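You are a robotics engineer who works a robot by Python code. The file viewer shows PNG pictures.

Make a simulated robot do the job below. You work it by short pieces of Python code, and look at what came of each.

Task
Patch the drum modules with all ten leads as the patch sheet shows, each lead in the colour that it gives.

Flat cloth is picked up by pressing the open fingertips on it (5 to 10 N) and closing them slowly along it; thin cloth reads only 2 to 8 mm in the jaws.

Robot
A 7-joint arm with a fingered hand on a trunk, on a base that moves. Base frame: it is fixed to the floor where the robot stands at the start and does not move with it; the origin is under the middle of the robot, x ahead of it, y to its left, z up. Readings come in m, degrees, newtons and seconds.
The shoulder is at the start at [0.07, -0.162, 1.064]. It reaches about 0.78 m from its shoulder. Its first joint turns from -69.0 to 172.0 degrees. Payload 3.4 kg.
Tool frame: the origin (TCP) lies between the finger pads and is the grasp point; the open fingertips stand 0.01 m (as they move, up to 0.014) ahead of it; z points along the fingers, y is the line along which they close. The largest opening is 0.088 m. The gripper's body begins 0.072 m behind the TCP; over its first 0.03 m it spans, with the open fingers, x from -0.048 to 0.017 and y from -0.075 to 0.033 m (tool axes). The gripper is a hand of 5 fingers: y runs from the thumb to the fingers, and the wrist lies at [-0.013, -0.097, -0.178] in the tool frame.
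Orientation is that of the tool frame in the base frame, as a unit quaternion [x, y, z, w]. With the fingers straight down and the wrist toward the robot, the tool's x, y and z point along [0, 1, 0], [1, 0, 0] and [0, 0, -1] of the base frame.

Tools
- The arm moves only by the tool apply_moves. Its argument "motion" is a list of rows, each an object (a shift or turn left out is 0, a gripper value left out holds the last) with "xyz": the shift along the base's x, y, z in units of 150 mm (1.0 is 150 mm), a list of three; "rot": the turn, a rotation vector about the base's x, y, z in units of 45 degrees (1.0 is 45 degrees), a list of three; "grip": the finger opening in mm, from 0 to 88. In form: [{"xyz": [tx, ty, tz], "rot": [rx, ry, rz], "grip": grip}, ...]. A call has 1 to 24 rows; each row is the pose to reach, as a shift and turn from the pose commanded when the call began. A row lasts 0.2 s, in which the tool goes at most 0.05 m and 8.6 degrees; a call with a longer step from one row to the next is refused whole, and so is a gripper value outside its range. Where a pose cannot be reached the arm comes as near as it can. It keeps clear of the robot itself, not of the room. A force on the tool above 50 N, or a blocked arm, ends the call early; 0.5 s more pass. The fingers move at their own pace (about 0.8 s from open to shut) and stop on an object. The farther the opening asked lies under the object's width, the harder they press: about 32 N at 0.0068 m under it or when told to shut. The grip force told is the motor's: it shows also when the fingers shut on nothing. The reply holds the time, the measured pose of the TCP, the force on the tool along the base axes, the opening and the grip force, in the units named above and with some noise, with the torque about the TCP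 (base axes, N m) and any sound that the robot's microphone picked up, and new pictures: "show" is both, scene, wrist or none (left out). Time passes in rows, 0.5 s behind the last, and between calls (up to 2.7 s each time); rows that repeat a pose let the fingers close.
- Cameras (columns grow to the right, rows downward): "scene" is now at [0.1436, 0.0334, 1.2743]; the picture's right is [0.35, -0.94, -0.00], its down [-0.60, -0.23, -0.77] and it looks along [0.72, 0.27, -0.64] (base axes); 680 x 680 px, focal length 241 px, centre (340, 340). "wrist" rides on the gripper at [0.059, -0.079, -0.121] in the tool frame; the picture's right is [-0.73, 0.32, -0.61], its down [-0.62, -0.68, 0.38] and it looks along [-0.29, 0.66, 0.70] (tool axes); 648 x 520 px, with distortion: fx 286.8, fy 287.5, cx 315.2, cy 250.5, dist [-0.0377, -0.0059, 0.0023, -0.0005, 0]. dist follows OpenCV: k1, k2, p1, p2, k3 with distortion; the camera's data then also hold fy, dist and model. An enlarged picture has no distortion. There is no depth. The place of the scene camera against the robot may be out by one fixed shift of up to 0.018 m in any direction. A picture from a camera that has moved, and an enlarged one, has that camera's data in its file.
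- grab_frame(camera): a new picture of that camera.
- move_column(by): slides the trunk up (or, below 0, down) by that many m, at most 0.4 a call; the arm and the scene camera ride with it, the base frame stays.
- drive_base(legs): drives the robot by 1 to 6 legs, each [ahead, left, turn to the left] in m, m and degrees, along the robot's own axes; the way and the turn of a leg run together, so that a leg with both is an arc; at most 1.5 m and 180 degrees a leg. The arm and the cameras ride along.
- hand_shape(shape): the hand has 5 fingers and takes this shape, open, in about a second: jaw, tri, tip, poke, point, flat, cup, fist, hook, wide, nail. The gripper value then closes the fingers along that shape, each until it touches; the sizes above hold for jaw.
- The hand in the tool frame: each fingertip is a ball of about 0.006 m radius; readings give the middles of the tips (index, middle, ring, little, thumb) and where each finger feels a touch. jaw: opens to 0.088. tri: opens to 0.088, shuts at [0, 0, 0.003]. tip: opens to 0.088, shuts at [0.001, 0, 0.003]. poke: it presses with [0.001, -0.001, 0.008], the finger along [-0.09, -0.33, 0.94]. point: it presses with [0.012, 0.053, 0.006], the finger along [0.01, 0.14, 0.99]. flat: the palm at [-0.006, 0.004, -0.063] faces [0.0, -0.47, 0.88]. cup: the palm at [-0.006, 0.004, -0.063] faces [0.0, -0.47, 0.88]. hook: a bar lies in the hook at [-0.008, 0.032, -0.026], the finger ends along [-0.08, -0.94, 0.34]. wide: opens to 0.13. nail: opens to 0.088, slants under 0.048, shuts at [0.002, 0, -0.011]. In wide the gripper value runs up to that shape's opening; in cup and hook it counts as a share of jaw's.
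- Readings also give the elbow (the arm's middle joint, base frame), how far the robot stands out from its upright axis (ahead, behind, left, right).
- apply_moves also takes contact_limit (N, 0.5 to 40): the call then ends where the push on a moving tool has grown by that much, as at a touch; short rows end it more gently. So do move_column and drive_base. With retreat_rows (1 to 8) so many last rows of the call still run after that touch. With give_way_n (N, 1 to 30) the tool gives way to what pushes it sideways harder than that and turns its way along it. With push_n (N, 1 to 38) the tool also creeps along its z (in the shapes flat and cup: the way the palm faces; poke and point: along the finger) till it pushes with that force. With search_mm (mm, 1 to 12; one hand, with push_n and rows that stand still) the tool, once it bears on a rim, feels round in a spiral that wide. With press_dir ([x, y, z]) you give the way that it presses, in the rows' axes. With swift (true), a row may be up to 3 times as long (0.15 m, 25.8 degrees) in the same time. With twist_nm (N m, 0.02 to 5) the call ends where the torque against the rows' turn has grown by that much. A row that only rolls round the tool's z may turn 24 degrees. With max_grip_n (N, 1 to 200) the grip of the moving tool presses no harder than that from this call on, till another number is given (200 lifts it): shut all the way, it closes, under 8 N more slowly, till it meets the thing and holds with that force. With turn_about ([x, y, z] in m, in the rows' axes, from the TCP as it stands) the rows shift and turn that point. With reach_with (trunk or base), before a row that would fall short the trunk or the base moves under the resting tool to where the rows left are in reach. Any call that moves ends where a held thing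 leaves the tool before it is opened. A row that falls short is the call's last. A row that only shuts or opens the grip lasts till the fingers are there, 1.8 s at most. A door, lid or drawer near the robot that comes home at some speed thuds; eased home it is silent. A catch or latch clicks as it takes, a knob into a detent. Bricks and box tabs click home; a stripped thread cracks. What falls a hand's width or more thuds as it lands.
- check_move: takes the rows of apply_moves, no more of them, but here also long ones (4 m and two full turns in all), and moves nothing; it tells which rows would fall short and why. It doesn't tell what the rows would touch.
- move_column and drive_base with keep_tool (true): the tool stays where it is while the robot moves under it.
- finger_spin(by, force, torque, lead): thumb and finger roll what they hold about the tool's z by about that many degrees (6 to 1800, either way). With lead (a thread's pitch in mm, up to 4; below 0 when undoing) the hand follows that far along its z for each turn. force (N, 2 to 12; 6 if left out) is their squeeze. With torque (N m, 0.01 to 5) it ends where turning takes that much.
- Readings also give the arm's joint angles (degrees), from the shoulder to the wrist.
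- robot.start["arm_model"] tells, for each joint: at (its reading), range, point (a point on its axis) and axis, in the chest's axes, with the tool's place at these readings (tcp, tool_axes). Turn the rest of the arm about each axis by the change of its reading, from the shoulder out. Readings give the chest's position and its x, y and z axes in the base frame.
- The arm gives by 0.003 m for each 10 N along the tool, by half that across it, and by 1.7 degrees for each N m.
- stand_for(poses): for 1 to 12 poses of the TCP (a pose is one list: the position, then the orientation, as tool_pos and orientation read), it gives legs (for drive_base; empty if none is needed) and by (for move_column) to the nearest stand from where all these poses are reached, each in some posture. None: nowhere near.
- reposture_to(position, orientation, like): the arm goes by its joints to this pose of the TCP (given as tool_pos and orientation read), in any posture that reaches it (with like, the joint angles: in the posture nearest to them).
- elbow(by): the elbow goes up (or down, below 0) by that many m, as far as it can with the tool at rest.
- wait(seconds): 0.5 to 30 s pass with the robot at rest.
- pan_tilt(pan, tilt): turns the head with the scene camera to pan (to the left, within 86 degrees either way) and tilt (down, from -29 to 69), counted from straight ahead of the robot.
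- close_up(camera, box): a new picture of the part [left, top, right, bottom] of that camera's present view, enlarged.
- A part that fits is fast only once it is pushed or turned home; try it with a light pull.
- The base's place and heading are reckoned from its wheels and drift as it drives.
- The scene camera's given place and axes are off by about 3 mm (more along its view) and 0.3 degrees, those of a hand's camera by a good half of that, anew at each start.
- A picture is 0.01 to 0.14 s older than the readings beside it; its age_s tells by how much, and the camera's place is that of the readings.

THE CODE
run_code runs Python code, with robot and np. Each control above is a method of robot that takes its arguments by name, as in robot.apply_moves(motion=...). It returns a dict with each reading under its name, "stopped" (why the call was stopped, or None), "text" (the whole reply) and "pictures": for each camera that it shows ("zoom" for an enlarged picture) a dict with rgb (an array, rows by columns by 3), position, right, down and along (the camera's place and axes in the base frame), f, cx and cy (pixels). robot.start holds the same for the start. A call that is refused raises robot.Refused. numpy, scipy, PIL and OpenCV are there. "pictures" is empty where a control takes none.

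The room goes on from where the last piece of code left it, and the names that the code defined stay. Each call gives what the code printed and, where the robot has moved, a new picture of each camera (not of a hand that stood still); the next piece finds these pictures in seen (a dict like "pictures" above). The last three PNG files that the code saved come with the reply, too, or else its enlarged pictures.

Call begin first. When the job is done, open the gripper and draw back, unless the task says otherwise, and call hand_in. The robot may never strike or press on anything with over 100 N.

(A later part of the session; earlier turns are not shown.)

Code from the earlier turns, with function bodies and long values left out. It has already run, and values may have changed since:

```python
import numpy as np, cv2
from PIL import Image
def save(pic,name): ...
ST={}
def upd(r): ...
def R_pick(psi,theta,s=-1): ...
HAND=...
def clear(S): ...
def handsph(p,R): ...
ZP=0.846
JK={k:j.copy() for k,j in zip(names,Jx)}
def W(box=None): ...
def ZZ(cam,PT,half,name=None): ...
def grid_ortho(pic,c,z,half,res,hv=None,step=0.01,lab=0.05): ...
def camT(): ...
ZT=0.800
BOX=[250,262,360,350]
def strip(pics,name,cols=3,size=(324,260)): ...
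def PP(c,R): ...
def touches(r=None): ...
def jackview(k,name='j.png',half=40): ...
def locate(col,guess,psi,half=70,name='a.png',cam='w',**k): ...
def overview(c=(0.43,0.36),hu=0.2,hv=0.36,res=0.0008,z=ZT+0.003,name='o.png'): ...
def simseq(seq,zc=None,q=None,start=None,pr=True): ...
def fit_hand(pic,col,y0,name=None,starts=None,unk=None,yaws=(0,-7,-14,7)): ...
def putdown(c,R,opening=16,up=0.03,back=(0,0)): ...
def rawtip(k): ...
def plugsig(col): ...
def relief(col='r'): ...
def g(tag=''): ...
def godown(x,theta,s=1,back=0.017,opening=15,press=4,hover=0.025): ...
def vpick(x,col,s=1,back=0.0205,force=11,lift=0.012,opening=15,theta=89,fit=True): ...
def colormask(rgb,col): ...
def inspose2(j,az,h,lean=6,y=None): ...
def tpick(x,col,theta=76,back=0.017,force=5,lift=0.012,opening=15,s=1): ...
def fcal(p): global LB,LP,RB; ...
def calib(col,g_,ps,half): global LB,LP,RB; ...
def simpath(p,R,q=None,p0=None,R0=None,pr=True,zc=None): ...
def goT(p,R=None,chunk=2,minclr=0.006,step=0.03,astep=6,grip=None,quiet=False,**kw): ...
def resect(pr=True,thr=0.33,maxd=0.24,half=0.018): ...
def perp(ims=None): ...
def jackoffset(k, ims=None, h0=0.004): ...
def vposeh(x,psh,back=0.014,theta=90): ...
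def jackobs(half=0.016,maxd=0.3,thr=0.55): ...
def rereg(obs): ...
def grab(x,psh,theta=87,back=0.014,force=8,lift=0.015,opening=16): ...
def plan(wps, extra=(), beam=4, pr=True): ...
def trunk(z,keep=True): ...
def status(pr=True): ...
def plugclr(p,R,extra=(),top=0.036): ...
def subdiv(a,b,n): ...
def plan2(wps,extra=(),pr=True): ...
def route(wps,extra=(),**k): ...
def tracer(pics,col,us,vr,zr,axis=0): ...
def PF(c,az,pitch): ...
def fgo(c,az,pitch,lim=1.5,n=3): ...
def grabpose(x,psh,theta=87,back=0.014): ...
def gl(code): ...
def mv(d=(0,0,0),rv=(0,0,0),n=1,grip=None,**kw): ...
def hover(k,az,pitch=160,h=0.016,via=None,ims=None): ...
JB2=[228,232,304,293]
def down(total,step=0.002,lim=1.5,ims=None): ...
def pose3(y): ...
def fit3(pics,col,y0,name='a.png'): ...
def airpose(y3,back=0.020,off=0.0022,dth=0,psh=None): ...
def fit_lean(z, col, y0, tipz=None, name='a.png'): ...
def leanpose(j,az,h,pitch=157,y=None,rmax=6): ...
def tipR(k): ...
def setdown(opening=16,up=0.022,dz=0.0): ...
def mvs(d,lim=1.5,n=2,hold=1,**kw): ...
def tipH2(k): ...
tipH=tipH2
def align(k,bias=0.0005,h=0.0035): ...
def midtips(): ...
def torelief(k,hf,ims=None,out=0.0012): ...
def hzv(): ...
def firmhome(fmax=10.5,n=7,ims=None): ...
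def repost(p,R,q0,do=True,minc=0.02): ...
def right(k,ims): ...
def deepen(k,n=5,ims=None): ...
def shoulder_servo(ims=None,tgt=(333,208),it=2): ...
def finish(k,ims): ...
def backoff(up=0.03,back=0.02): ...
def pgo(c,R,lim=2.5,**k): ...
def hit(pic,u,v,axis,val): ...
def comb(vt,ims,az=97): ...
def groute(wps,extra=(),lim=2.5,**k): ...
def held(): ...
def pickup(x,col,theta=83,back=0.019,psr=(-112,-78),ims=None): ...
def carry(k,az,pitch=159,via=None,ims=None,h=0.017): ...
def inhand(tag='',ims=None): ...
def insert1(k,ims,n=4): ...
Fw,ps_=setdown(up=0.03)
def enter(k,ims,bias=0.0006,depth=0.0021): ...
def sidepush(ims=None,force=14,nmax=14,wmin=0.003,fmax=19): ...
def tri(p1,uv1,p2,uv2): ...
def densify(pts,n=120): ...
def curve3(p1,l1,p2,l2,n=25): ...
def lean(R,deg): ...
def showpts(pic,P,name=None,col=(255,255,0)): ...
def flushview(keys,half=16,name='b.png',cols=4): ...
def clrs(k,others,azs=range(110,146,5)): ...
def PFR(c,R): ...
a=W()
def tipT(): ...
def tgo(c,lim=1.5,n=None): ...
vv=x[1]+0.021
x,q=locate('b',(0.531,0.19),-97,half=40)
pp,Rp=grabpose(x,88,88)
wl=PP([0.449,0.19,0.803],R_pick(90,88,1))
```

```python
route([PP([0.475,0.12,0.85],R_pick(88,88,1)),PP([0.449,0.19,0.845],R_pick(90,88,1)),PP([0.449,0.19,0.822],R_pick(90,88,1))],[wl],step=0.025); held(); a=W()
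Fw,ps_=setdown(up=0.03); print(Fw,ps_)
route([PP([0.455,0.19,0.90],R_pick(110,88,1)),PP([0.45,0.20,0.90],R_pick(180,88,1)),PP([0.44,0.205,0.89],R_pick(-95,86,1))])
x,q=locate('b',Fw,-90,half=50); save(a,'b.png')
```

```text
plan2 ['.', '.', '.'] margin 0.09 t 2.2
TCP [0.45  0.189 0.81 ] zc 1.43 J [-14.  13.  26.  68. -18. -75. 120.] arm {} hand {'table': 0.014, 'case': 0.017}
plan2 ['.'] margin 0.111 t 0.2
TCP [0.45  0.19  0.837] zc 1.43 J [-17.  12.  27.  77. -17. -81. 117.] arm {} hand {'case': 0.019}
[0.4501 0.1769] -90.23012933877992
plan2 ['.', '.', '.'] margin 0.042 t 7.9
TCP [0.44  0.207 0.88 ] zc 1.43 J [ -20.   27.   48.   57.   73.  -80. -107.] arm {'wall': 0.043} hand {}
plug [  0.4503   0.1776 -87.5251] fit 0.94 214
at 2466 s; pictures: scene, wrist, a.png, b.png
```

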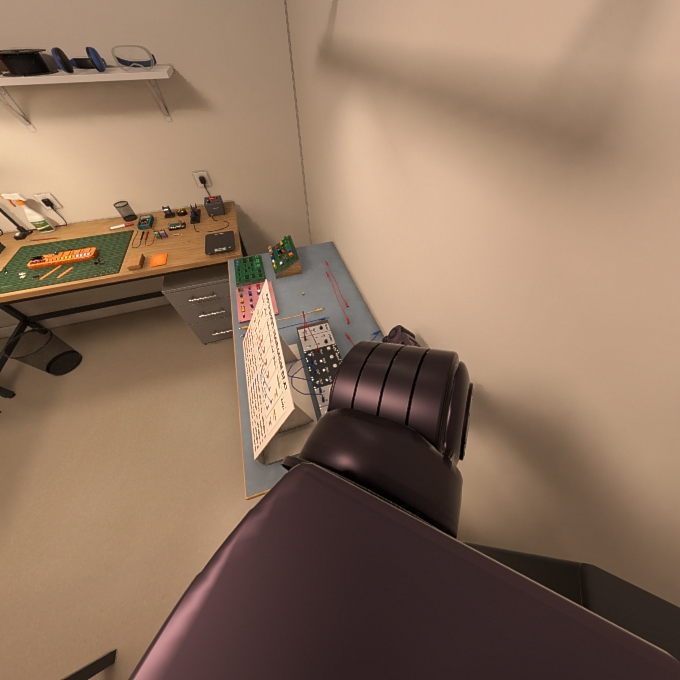

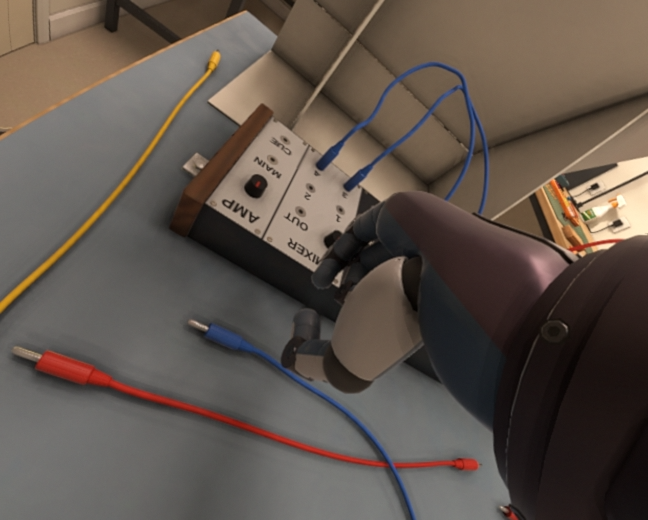

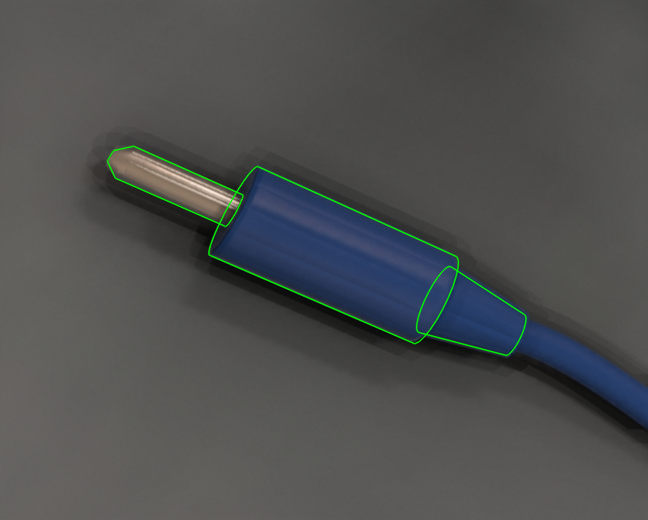

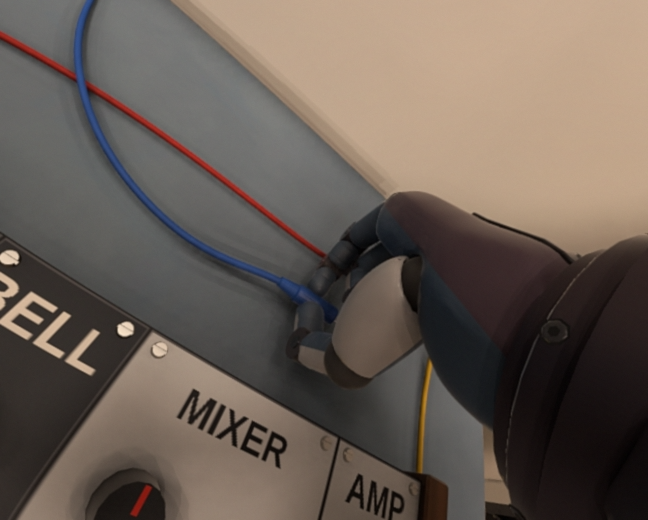

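```python
c=ZZ('h',[0.53,0.42,0.8],45); save(c,'c.png'); Image.fromarray(grid_ortho(c,[0.52,0.42],ZT+0.004,0.11,0.0004,hv=0.12)).save('b.png')
```

```text
at 2466 s; pictures: c.png, b.png
```

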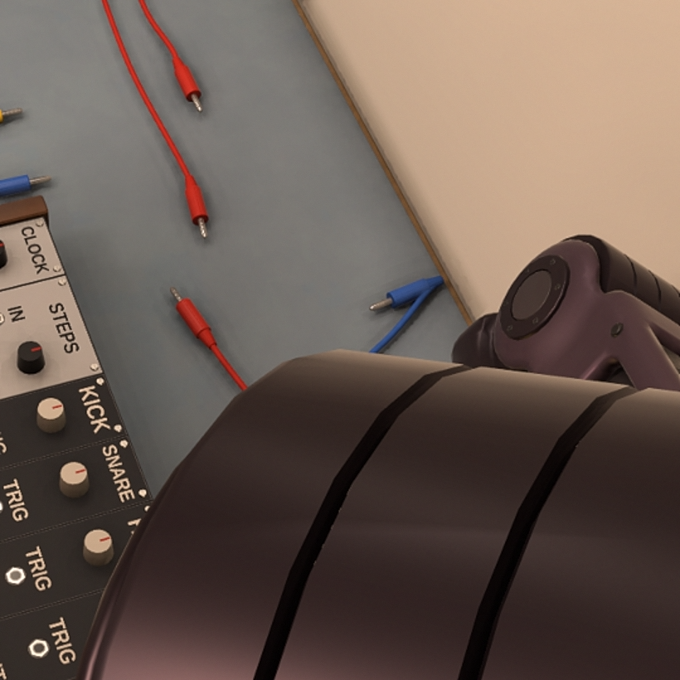

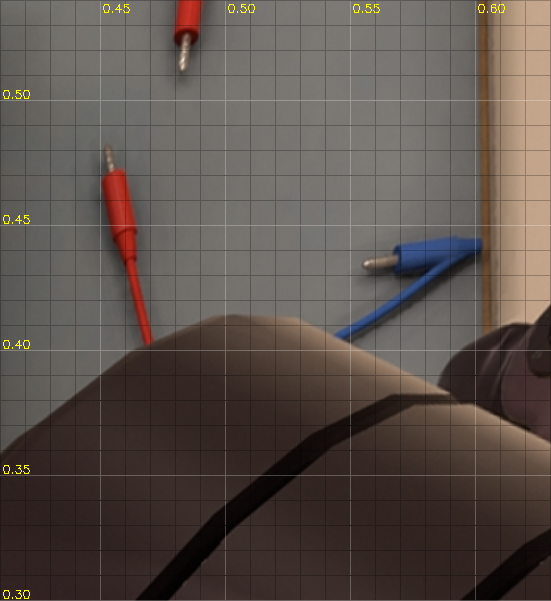

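```python
ims=[]
pickup(x,'b',ims=ims)
route([PP([0.36,0.20,0.92],R_pick(-75,135,1)),PP([0.315,0.185,0.935],R_pick(-66,148,1))],step=0.02,astep=5); held(); inhand('b',ims)
strip(ST['ims']+ims,'a.png',cols=5,size=(260,208)); save(ZZ('h',[0.42,0.32,0.86],70),'c.png')
```

```text
pick clr 0.005 0.026
plan2 [('z', 1.36), '.'] margin 0.032 t 1.6
TCP [0.447 0.198 0.823] zc 1.36 J [ -25.   34.   37.   57.   83.  -80. -107.] arm {'wall': 0.036} hand {'case': 0.007}
TCP [0.449 0.197 0.82 ] zc 1.36 J [ -25.   35.   36.   56.   85.  -79. -108.] arm {'wall': 0.033} hand {'case': 0.008}
down: err mm [-0.2  1.6  0.4] F [0.4, -0.5, 4.9]
lift w 5.5 N 6.0 Fz 0.0 tips [  2.7   7.  -11. ] [  2.6 -10.9 -11.9] t [  3.    2.8 -10. ] [  2.   -6.  -10.6]
in hand [-80.   -0.4  21.6  -1.8  -1.2] off [-0.4  0.3  2.4] 178
plan2 ['.', '.'] margin 0.028 t 2.6
TCP [0.418 0.211 0.876] zc 1.36 J [ -27.   14.   58.   90.   70.  -79. -112.] arm {} hand {}
a hand [-84.6  -1.8  21.5  -1.3  -1.7] q 255 grip 0.0055 6.3
plan2 ['.', '.'] margin 0.073 t 1.5
TCP [0.31  0.194 0.931] zc 1.36 J [ -38.    6.   44.  105.   96.  -58. -156.] arm {} hand {}
b hand [-86.2   3.   21.3  -2.9  -1.2] q 149 grip 0.0053 5.9
at 2507 s; pictures: scene, wrist, pick.png, a.png, c.png
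```

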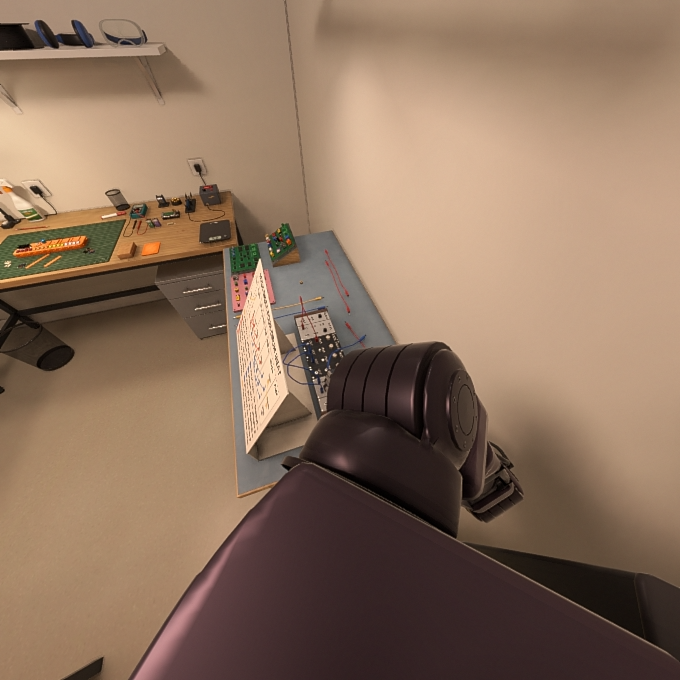

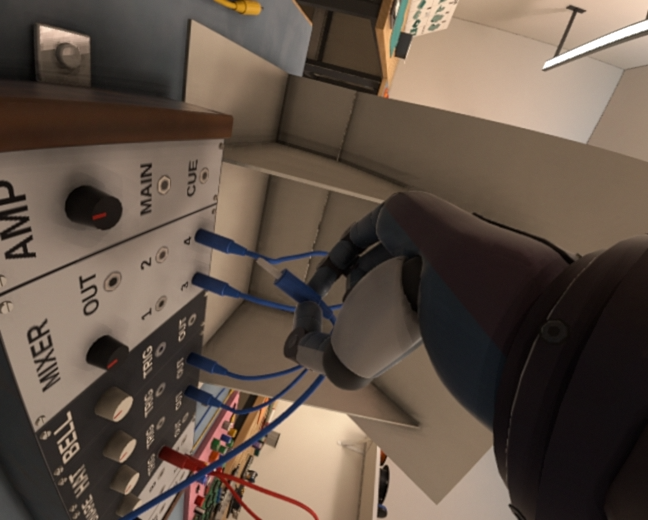

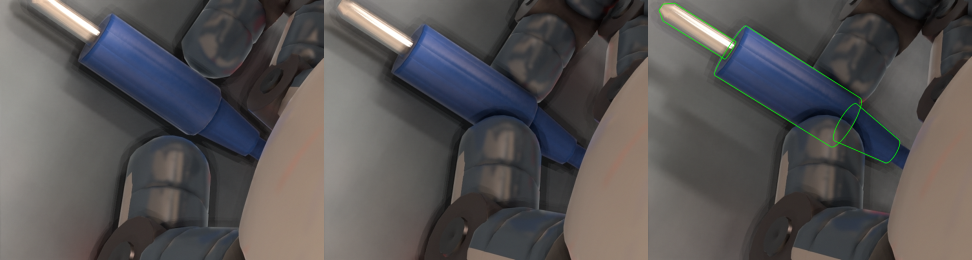

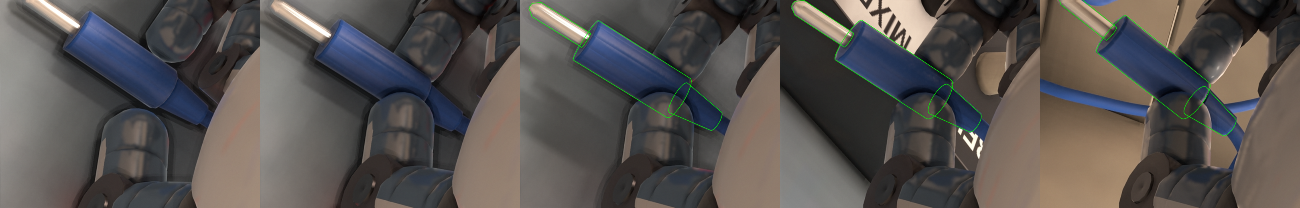

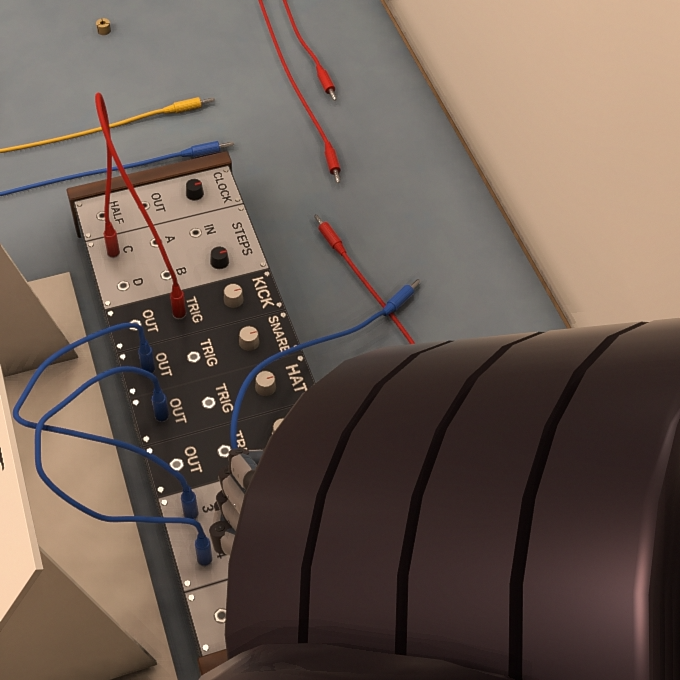

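```python
ims=[]
o=carry('BO',129,159,via=[PP([0.322,0.222,0.908],R_pick(-55,155,1))],ims=ims); jackview('BO',half=30); save(ZZ('h',[0.31,0.26,0.88],55),'c.png')
```

```text
plan2 [('z', 1.29), '.'] margin 0.05 t 0.8
TCP [0.313 0.23  0.905] zc 1.29 J [ -26.    9.   57.   99.   97.  -81. -160.] arm {} hand {}
b hand [-89.   -0.2  21.5  -4.4  -1.7] q 165 grip 0.0042 3.5
clr {'3': -0.0007, 'HO': 0.0192, '4': 0.0107} 0.012
plan2 ['.'] margin 0.07 t 1.0
TCP [0.271 0.279 0.896] zc 1.29 J [ -24.   21.   42.   88.  107.  -68. -168.] arm {} hand {}
hover hand [-91.4  -1.4  20.9  -4.7  -1.4] q 151 grip 0.0042 2.9
tip [ 2.2  1.4 17.6] depth -1.7 side -2.0 n 7 reg [ 1.8 -0.4 -0.7] axis [ 14.6 -16.2] camz 37
tip [ 2.2  1.4 17.6] depth -1.7 side -2.0 n 7 reg [ 1.8 -0.4 -0.7] axis [ 14.6 -16.2] camz 37
 hand [-90.8  -1.6  21.4  -3.9  -1.9] q 153 grip 0.0042 3.0
tip [-0.1 -0.4  8.4] depth -0.1 side 0.4 n 7 reg [ 1.  -0.6  0.6] axis [ 14.3 -15.7] camz 27
 hand [-89.9  -2.2  21.2  -4.1  -1.7] q 178 grip 0.0041 4.1
tip [-0.8 -0.3  3.9] depth 0.6 side 0.5 n 7 reg [ 0.6  0.6 -0.5] axis [ 14.2 -14.8] camz 23
 hand [-85.9   1.1  20.9  -5.4  -1.2] q 191 grip 0.0037 3.3
tip [-5.   1.   3.3] depth 5.1 side 0.6 n 7 reg [ 0.6  0.5 -0.5] axis [  9.2 -13.9] camz 23
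 w 3.7 N 3.3 Fz 0.9 tips [ 2.3  7.1 -9.9] [  2.  -11.4 -10.9] t [ 2.1  4.  -7.8] [ 2.  -6.2 -9.5]
at 2520 s; pictures: scene, wrist, j.png, c.png
```

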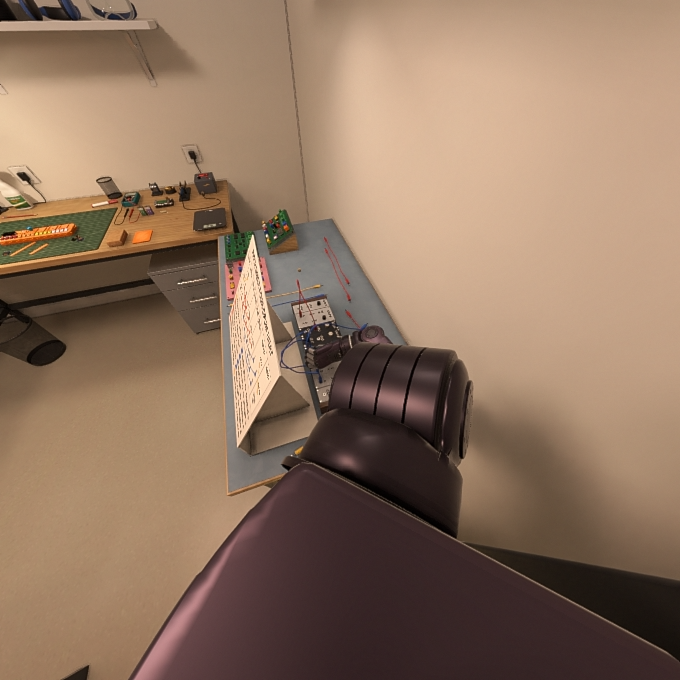

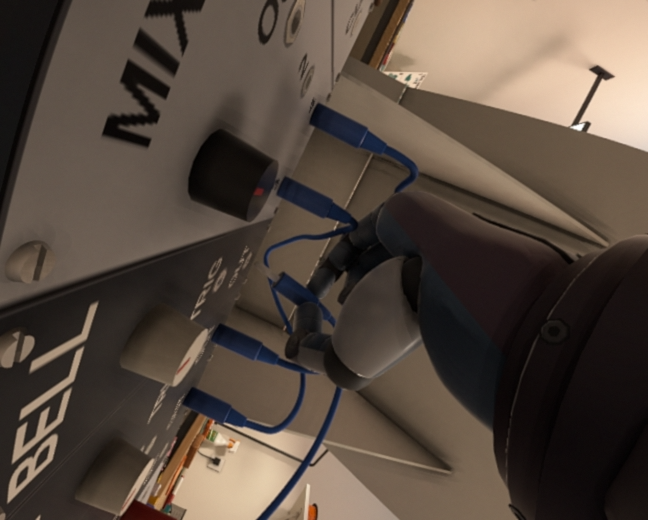

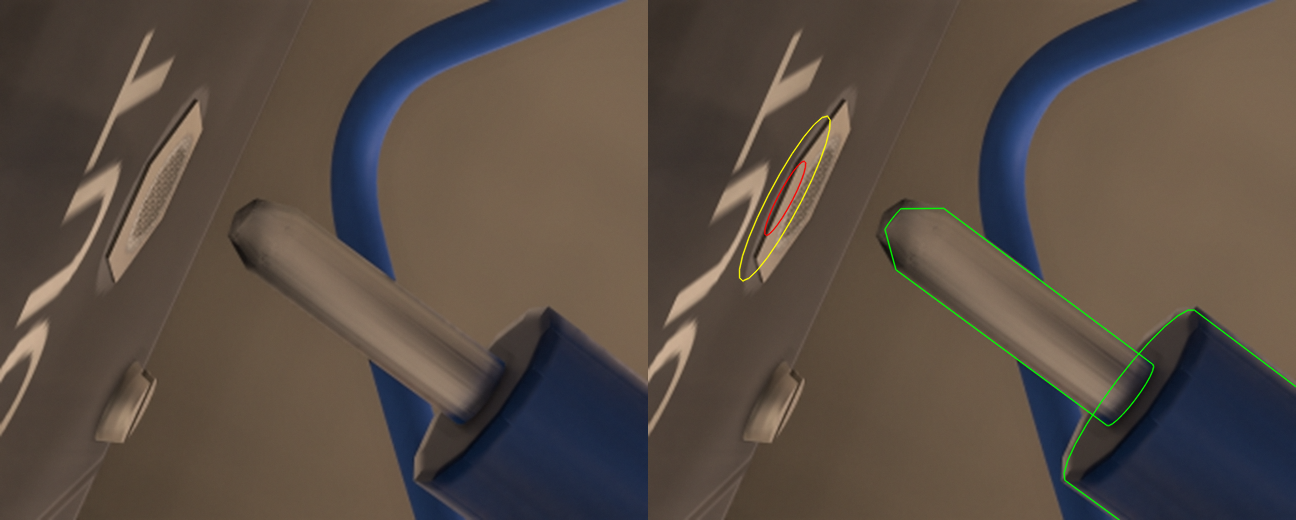

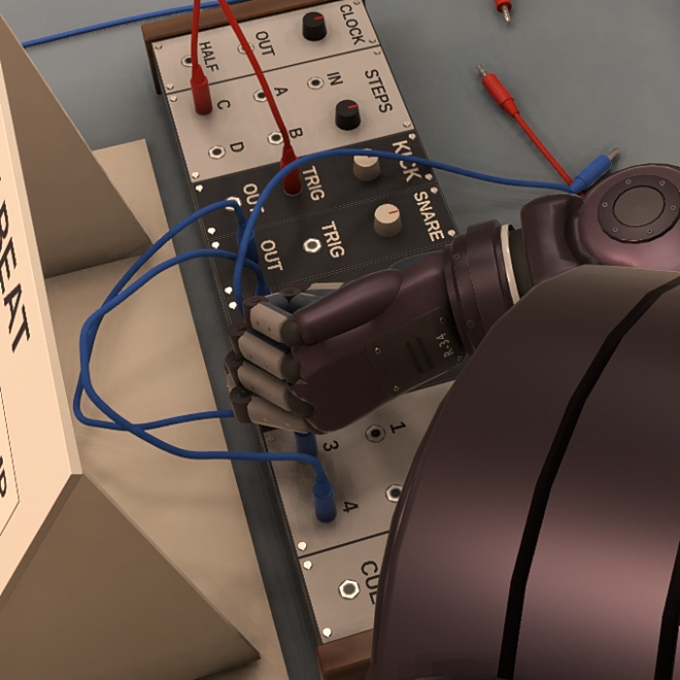

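```python
res=[]; z=W([235,245,345,333]); z0=W(BOX)
for th0 in (-95,-90,-84):
    for yw in (-3,0):
        y,im=fit_hand(z0,'b',np.array([th0,yw,0.0212,-0.004,-0.0017]),yaws=(yw,)); res.append((ST['q'],y,im)); print((y*[1,1,1000,1000,1000]).round(1),round(ST['q']))
res.sort(key=lambda t:-t[0]); strip([r_[2] for r_ in res[:4]],'a.png',cols=2,size=(648,520))
```

```text
[-88.7  -0.8  21.   -4.4  -1.8] 182
[-85.9   1.1  20.9  -5.4  -1.2] 190
[-89.1  -1.1  21.   -4.3  -1.9] 183
[-86.    1.   21.   -5.3  -1.3] 190
[-89.3  -1.3  21.1  -4.2  -2. ] 183
[-86.    1.1  20.9  -5.4  -1.2] 190
at 2520 s; pictures: a.png
```

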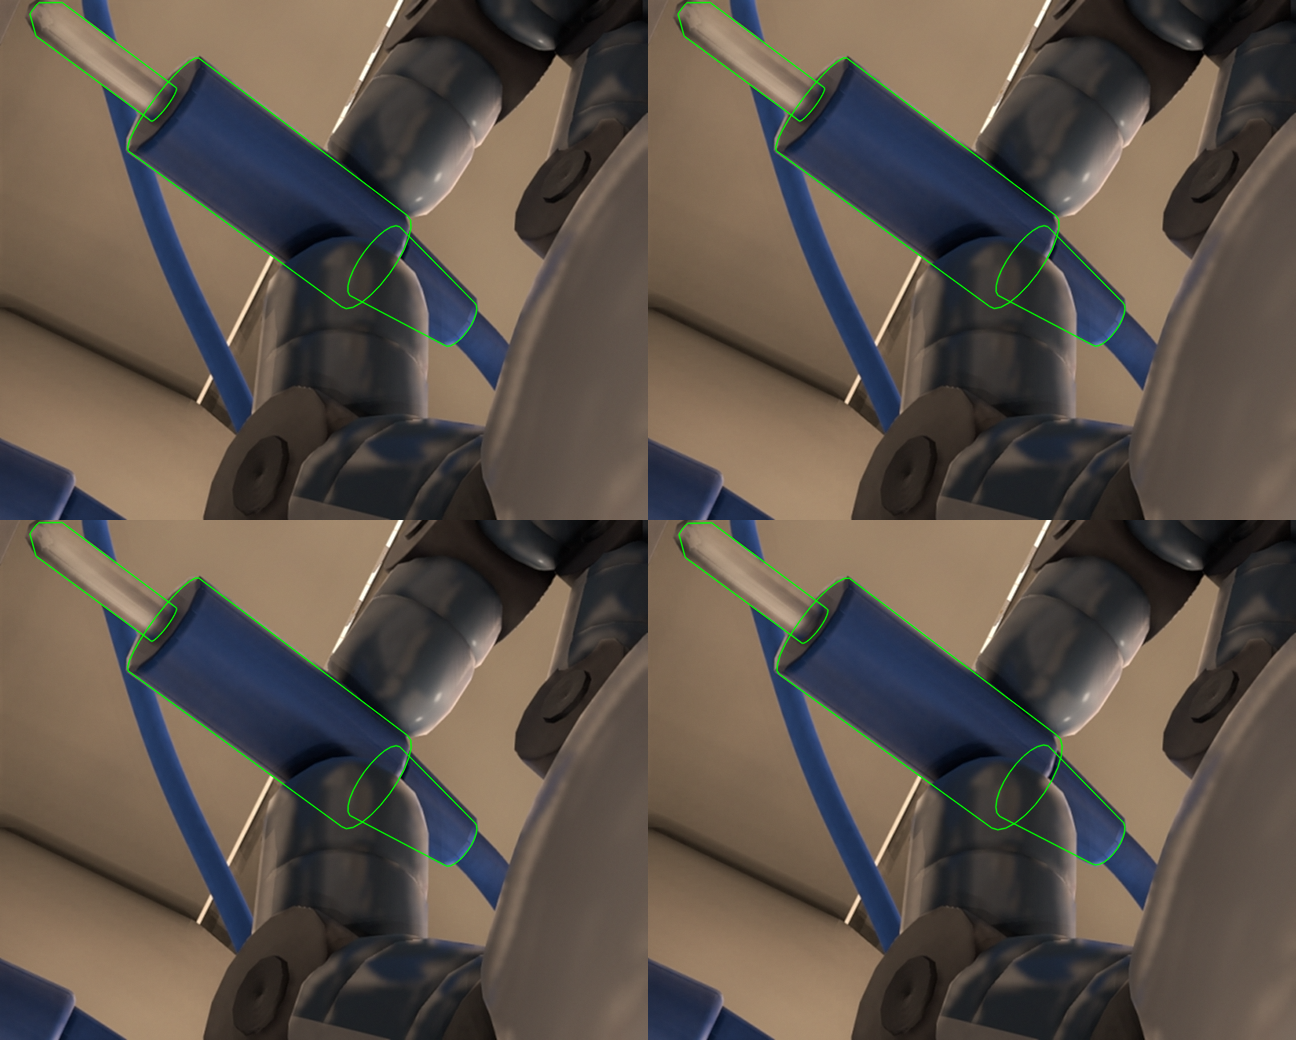

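```python
ST['y']=np.array([-89.5,-1.6,0.0211,-0.0042,-0.0019]); ims=[]
e,dv,side,ax=tipH('BO'); d=-e+dv*0.0003; d[2]=0; mvs(d); e,dv,side,ax=tipH('BO'); ims.append(W(JB2))
r,d=down(e[2]+0.0018,step=(e[2]+0.0018)/4,lim=1.0,ims=ims); g(''); print((tipR('BO')*1000).round(1)); ims.append(W(BOX)); strip(ims,'a.png',cols=3,size=(432,347))
```

```text
tip [-1.1 -0.1  3.9] depth 1.0 side 0.5 n 7 reg [ 0.6  0.5 -0.5] axis [ 13.5 -14.9] camz 23
tip [-0.2  0.2  3.9] depth 0.3 side -0.1 n 7 reg [ 1.5 -0.  -0.8] axis [ 13.5 -14.9] camz 23
1.4 [-0.2, 0.6, 0.9] None 0.0029 | 2.8 [-0.1, -1.0, 2.3] None 0.0029 | 
 w 2.9 N 5.7 Fz 2.3 tips [ 2.8  6.7 -9.9] [  1.9 -10.5 -11.6] t [ 2.6  2.9 -8.9] [ 1.5 -6.9 -9.3]
[-0.2 -0.9  0.5]
at 2523 s; pictures: scene, wrist, a.png
```

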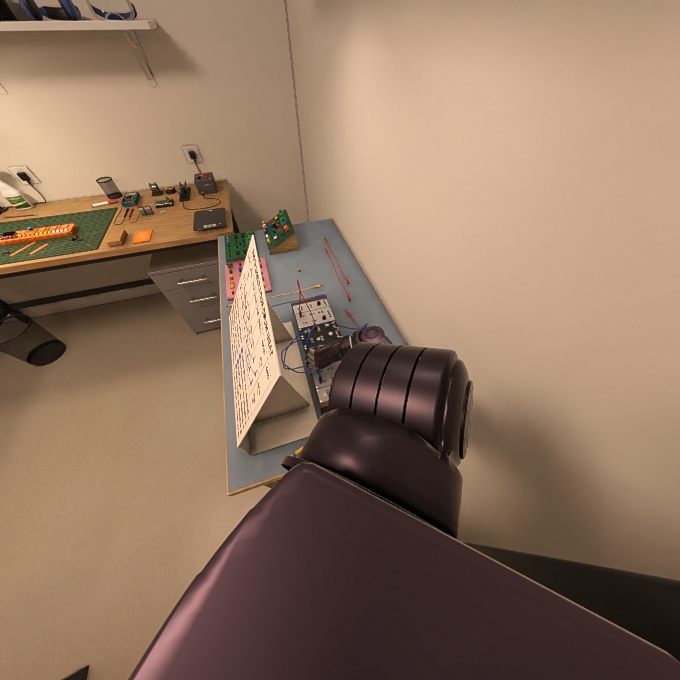

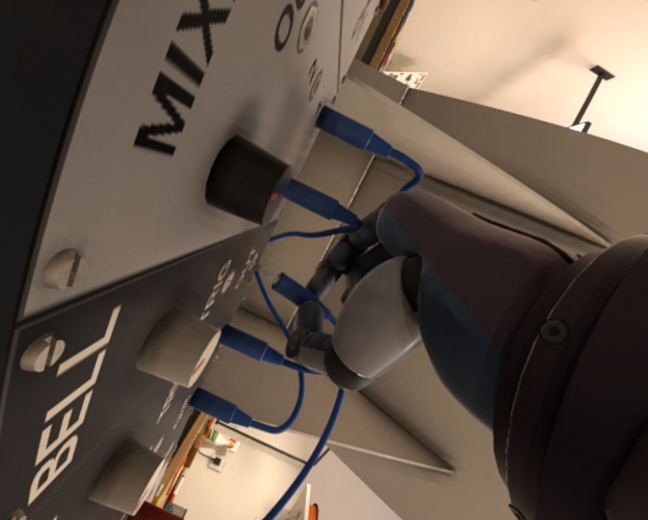

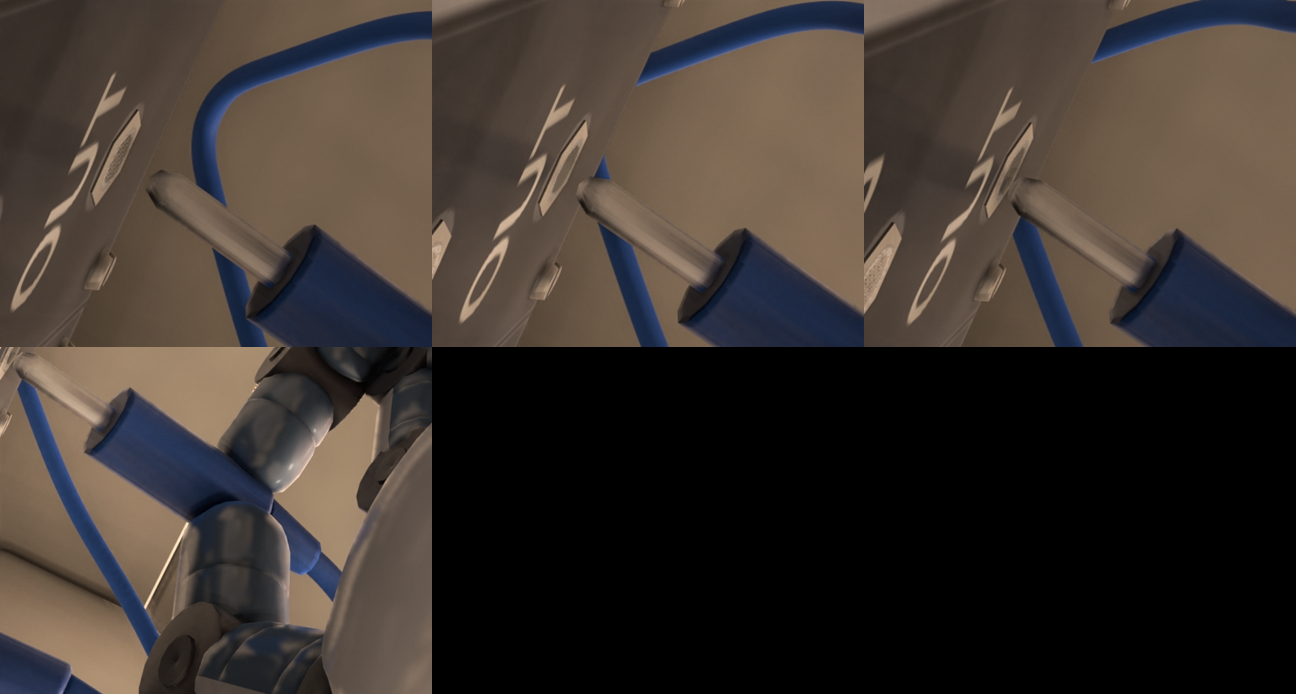

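```python
print(touches()); print([l for l in ST['r']['text'].split('\n') if 'touch' in l.lower()]); print(ST['r'].get('torque'))
save(W([290,150,420,254]),'a.png')
r=mvs([0,0,0.004],lim=0); g(''); save(W([290,150,420,254]),'b.png')
P3=np.r_[JK['3'],ZP+0.035]; pc,Rc=camT(); print('plug3 top in tool',(Rc.inv().apply(P3-pc)*1000).round()); print((HAND*1000).round())
```

```text
touch: [[0.0026, 0.0029, -0.0089], -, -, -, [0.0015, -0.0069, -0.0093]]
['touch: [[0.0026, 0.0029, -0.0089], -, -, -, [0.0015, -0.0069, -0.0093]]']
None
 w 2.9 N 5.7 Fz 0.9 tips [ 2.8  6.7 -9.9] [  1.9 -10.5 -11.6] t [ 2.7  2.6 -9.3] [ 2.2 -6.3 -8.7]
plug3 top in tool [ 20.  20. -47.]
[[   2.   12.  -10.    6.]
 [   2.   28.  -18.    7.]
 [   3.   38.  -34.    9.]
 [   6.   30.  -58.    9.]
 [   2.  -13.  -11.    6.]
 [   2.  -29.  -17.    7.]
 [   4.  -28.  -35.    8.]
 [   5.  -27.  -52.   13.]
 [   3.  -25.  -70.   13.]
 [  -9.   22.  -20.    7.]
 [  -8.    2.  -26.    7.]
 [ -23.   20.  -25.    7.]
 [ -22.    0.  -33.    7.]
 [ -37.   13.  -35.    7.]
 [ -33.   -2.  -40.    7.]
 [ -37.   20.  -65.   12.]
 [ -35.   -5.  -80.   14.]
 [ -15.   22.  -65.   14.]
 [   6.    0.  -80.   14.]
 [ -13.  -43. -106.   37.]
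 [ -13.  -70. -142.   37.]
 [ -13.  -97. -178.   45.]
 [  62.  -86. -128.   19.]]
at 2524 s; pictures: scene, wrist, a.png, b.png
```

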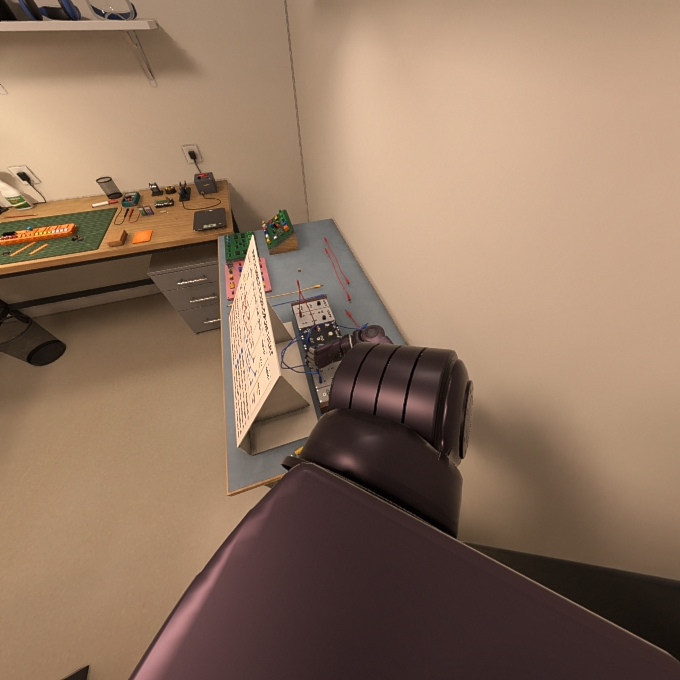

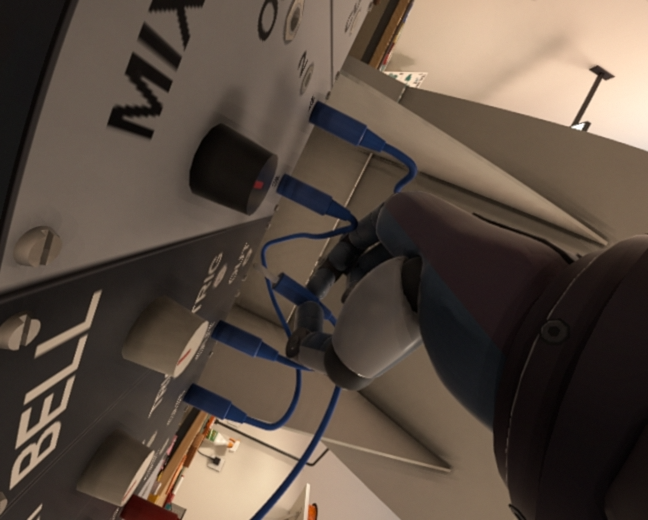

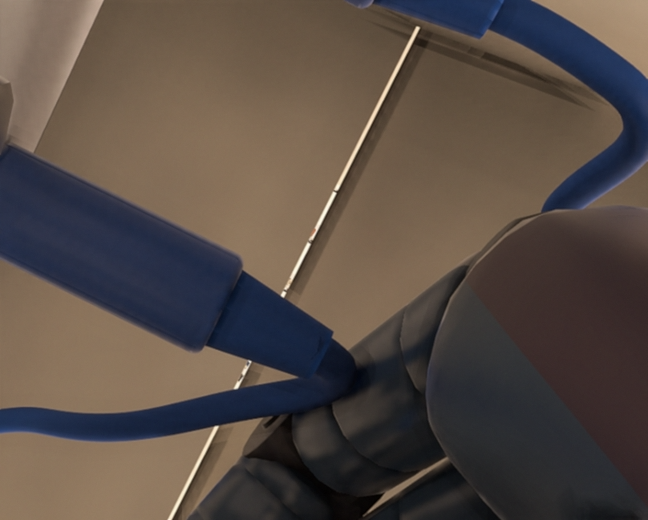

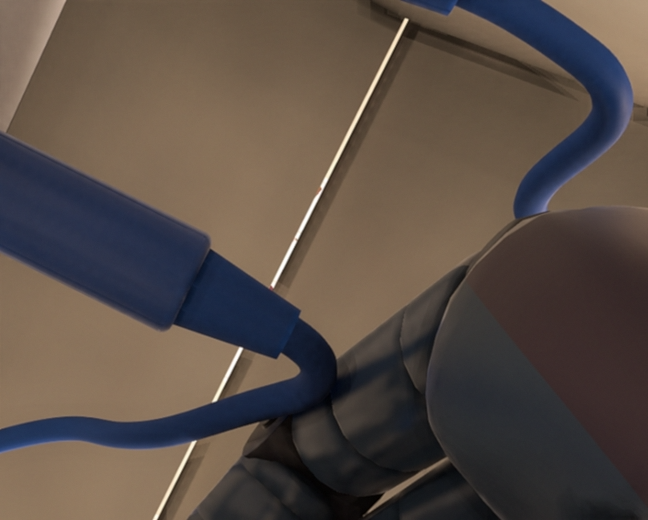

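```python
def caps():
    S=[]
    for ch in ([0,1,2,3],[4,5,6,7,8],[9,10],[11,12]):
        for i,j in zip(ch[:-1],ch[1:]):
            for t in np.linspace(0,1,7): S.append(HAND[i]*(1-t)+HAND[j]*t)
    return np.vstack([S,HAND])
HC=caps()
def pclr(p,R,keys,top=0.0335):
    S=np.c_[R.apply(HC[:,:3])+p,HC[:,3]]; out={}
    for k in keys:
        c=np.array(JK[k]); zz=np.clip(S[:,2],ZP,ZP+top); d=np.sqrt(((S[:,:2]-c)**2).sum(1)+(S[:,2]-zz)**2)-S[:,3]-np.where(zz>ZP+0.025,0.003,0.005)
        out[k]=d.min()
    return out
pc,Rc=camT(); print('at contact',pclr(pc-[0,0,0.004],Rc,['3','4','HO']))
def stages(k,az,pitch,th,keys):
    y=np.array([-th,-2,0.020,-0.003,-0.0016]); a=pclr(*leanpose(JK[k],az,-0.002,pitch,y=y),keys)
    y=np.array([-(pitch-90),0,0.020,-0.003,-0.0016]); b=pclr(*leanpose(JK[k],az,-0.006,pitch,y=y),keys)
    y=np.array([-(pitch-90),0,0.027,-0.003,-0.0016]); c=pclr(*leanpose(JK[k],az,-0.015,pitch,y=y),keys)
    f=lambda d:(lambda kk:f'{kk}:{d[kk]*1000:.0f}')(min(d,key=d.get))
    return '/'.join(map(f,(a,b,c)))
for pitch in (159,152,145):
    print(pitch,[(az,stages('BO',az,pitch,89,['3','4','HO'])) for az in (100,106,112,120,129)])
```

```text
at contact {'3': np.float64(0.006229183330601702), '4': np.float64(0.015750069314052016), 'HO': np.float64(0.017063566798215125)}
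159 [(100, '4:8/4:1/4:-1'), (106, '4:11/4:6/4:5'), (112, '3:9/4:9/4:8'), (120, '3:5/4:4/4:4'), (129, '3:2/3:2/3:2')]
152 [(100, '3:11/4:8/4:7'), (106, '3:13/4:12/4:10'), (112, '3:12/3:11/3:10'), (120, '3:8/3:7/3:6'), (129, '3:5/3:3/3:3')]
145 [(100, '3:14/4:16/4:14'), (106, 'HO:14/3:16/3:15'), (112, 'HO:13/3:13/3:12'), (120, 'HO:12/3:9/3:8'), (129, '3:9/3:5/3:4')]
at 2524 s; pictures: none, as the robot has not moved
```

```python
r=mv([0.003,0,0.010],n=3,contact_limit=2); ims=[]; inhand('',ims); ST.pop('reg',None)
hover('BO',109,155,h=0.014,ims=ims); held(); o=align('BO'); g(''); jackview('BO',half=30); strip(ims,'a.png',cols=2)
```

```text
hand [-85.7   0.8  20.8  -5.5  -1.2] q 163 grip 0.0029 5.3
clr {'3': 0.0056, '4': 0.0073} 0.004
plan2 ['.'] margin 0.074 t 1.2
TCP [0.276 0.281 0.891] zc 1.29 J [ -28.   12.   41.  102.   92.  -49. -150.] arm {} hand {}
hover hand [-91.9  -4.6  21.1  -4.4  -1.8] q 181 grip 0.0036 2.6
tip [ 4.7 -2.2 14.9] depth -5.1 side -1.1 n 8 reg [ 1.9 -1.1  0.4] axis [ 13.2 -22.6] camz 43
tip [ 4.7 -2.2 14.9] depth -5.1 side -1.1 n 8 reg [ 1.9 -1.1  0.4] axis [ 13.2 -22.6] camz 43
 hand [-90.8  -4.5  21.2  -4.5  -1.8] q 187 grip 0.0036 3.2
tip [0.2 1.1 8.5] depth 0.5 side -1.0 n 8 reg [ 1.5  0.8 -1. ] axis [ 12.9 -21.7] camz 37
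 hand [-87.5  -2.9  21.6  -4.6  -1.7] q 198 grip 0.0036 3.4
tip [-2.1  1.8  1.8] depth 2.7 side -0.2 n 8 reg [ 1.8 -0.8 -0.2] axis [ 10.4 -19.5] camz 31
 hand [-87.4  -2.2  21.2  -5.5  -1.1] q 182 grip 0.0038 3.1
tip [-1.9  0.7  4.8] depth 1.9 side 0.7 n 8 reg [ 1.8  0.8 -0.3] axis [  9.6 -19.6] camz 34
 w 3.8 N 3.1 Fz 1.0 tips [  3.1   7.6 -10.8] [  2.1 -11.  -11.4] t [ 3.4  3.7 -9.2] [ 2.2 -6.4 -9.4]
at 2530 s; pictures: scene, wrist, j.png, a.png
```

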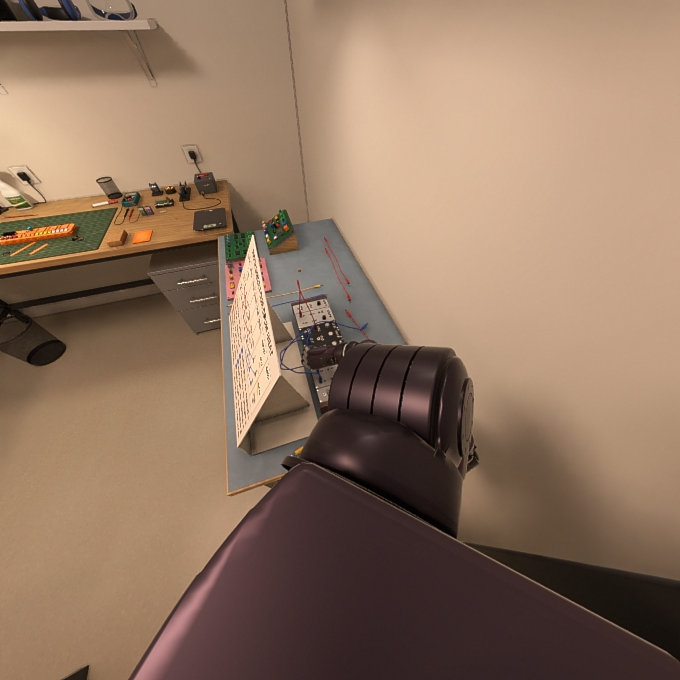

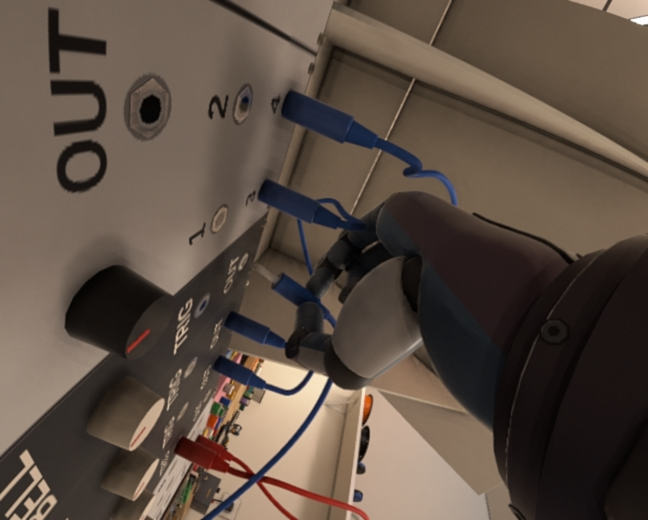

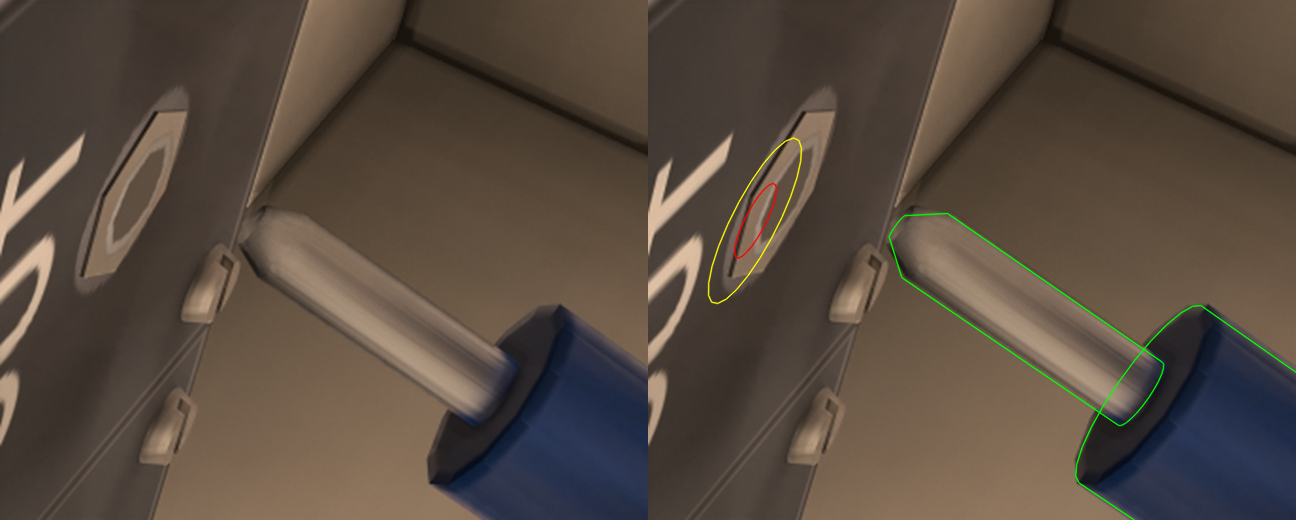

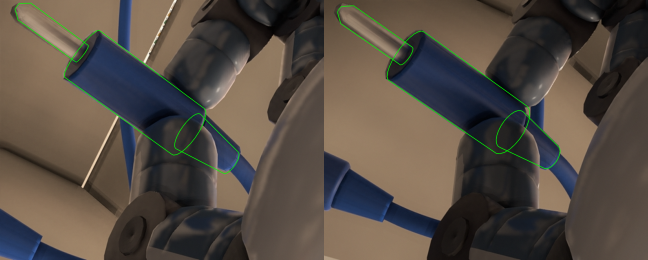

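```python
ST['y']=np.array([-89.0,-3.3,0.0213,-0.0047,-0.0016]); ims=[]
e,dv,side,ax=tipH('BO'); d=-e+dv*0.0004; d[2]=0; mvs(d); e,dv,side,ax=tipH('BO'); ims.append(W(JB2))
r,d=down(e[2]+0.0018,step=(e[2]+0.0018)/5,lim=1.0,ims=ims); g(''); print((tipR('BO')*1000).round(1)); strip(ims,'a.png',cols=3,size=(432,347))
```

```text
tip [-0.3 -0.6  5.3] depth -0.1 side 0.6 n 8 reg [ 1.8  0.8 -0.3] axis [ 11.1 -20.6] camz 34
tip [-0.   0.6  4.8] depth 0.4 side -0.4 n 8 reg [ 3.6 -0.3 -1.2] axis [ 11.1 -20.6] camz 33
1.3 [0.0, -0.1, 0.5] None 0.0038 | 2.6 [-0.2, 0.3, 0.0] None 0.0038 | 3.9 [-0.1, 0.7, -0.4] None 0.0038 | 5.3 [-0.7, 0.4, 1.7] None 0.0038 | 
 w 3.8 N 3.3 Fz 1.7 tips [  3.1   7.6 -10.8] [  2.1 -11.  -11.4] t [ 2.9  3.1 -7.7] [ 2.3 -6.1 -9.3]
[ 0.4  0.1 -1.7]
at 2535 s; pictures: scene, wrist, a.png
```

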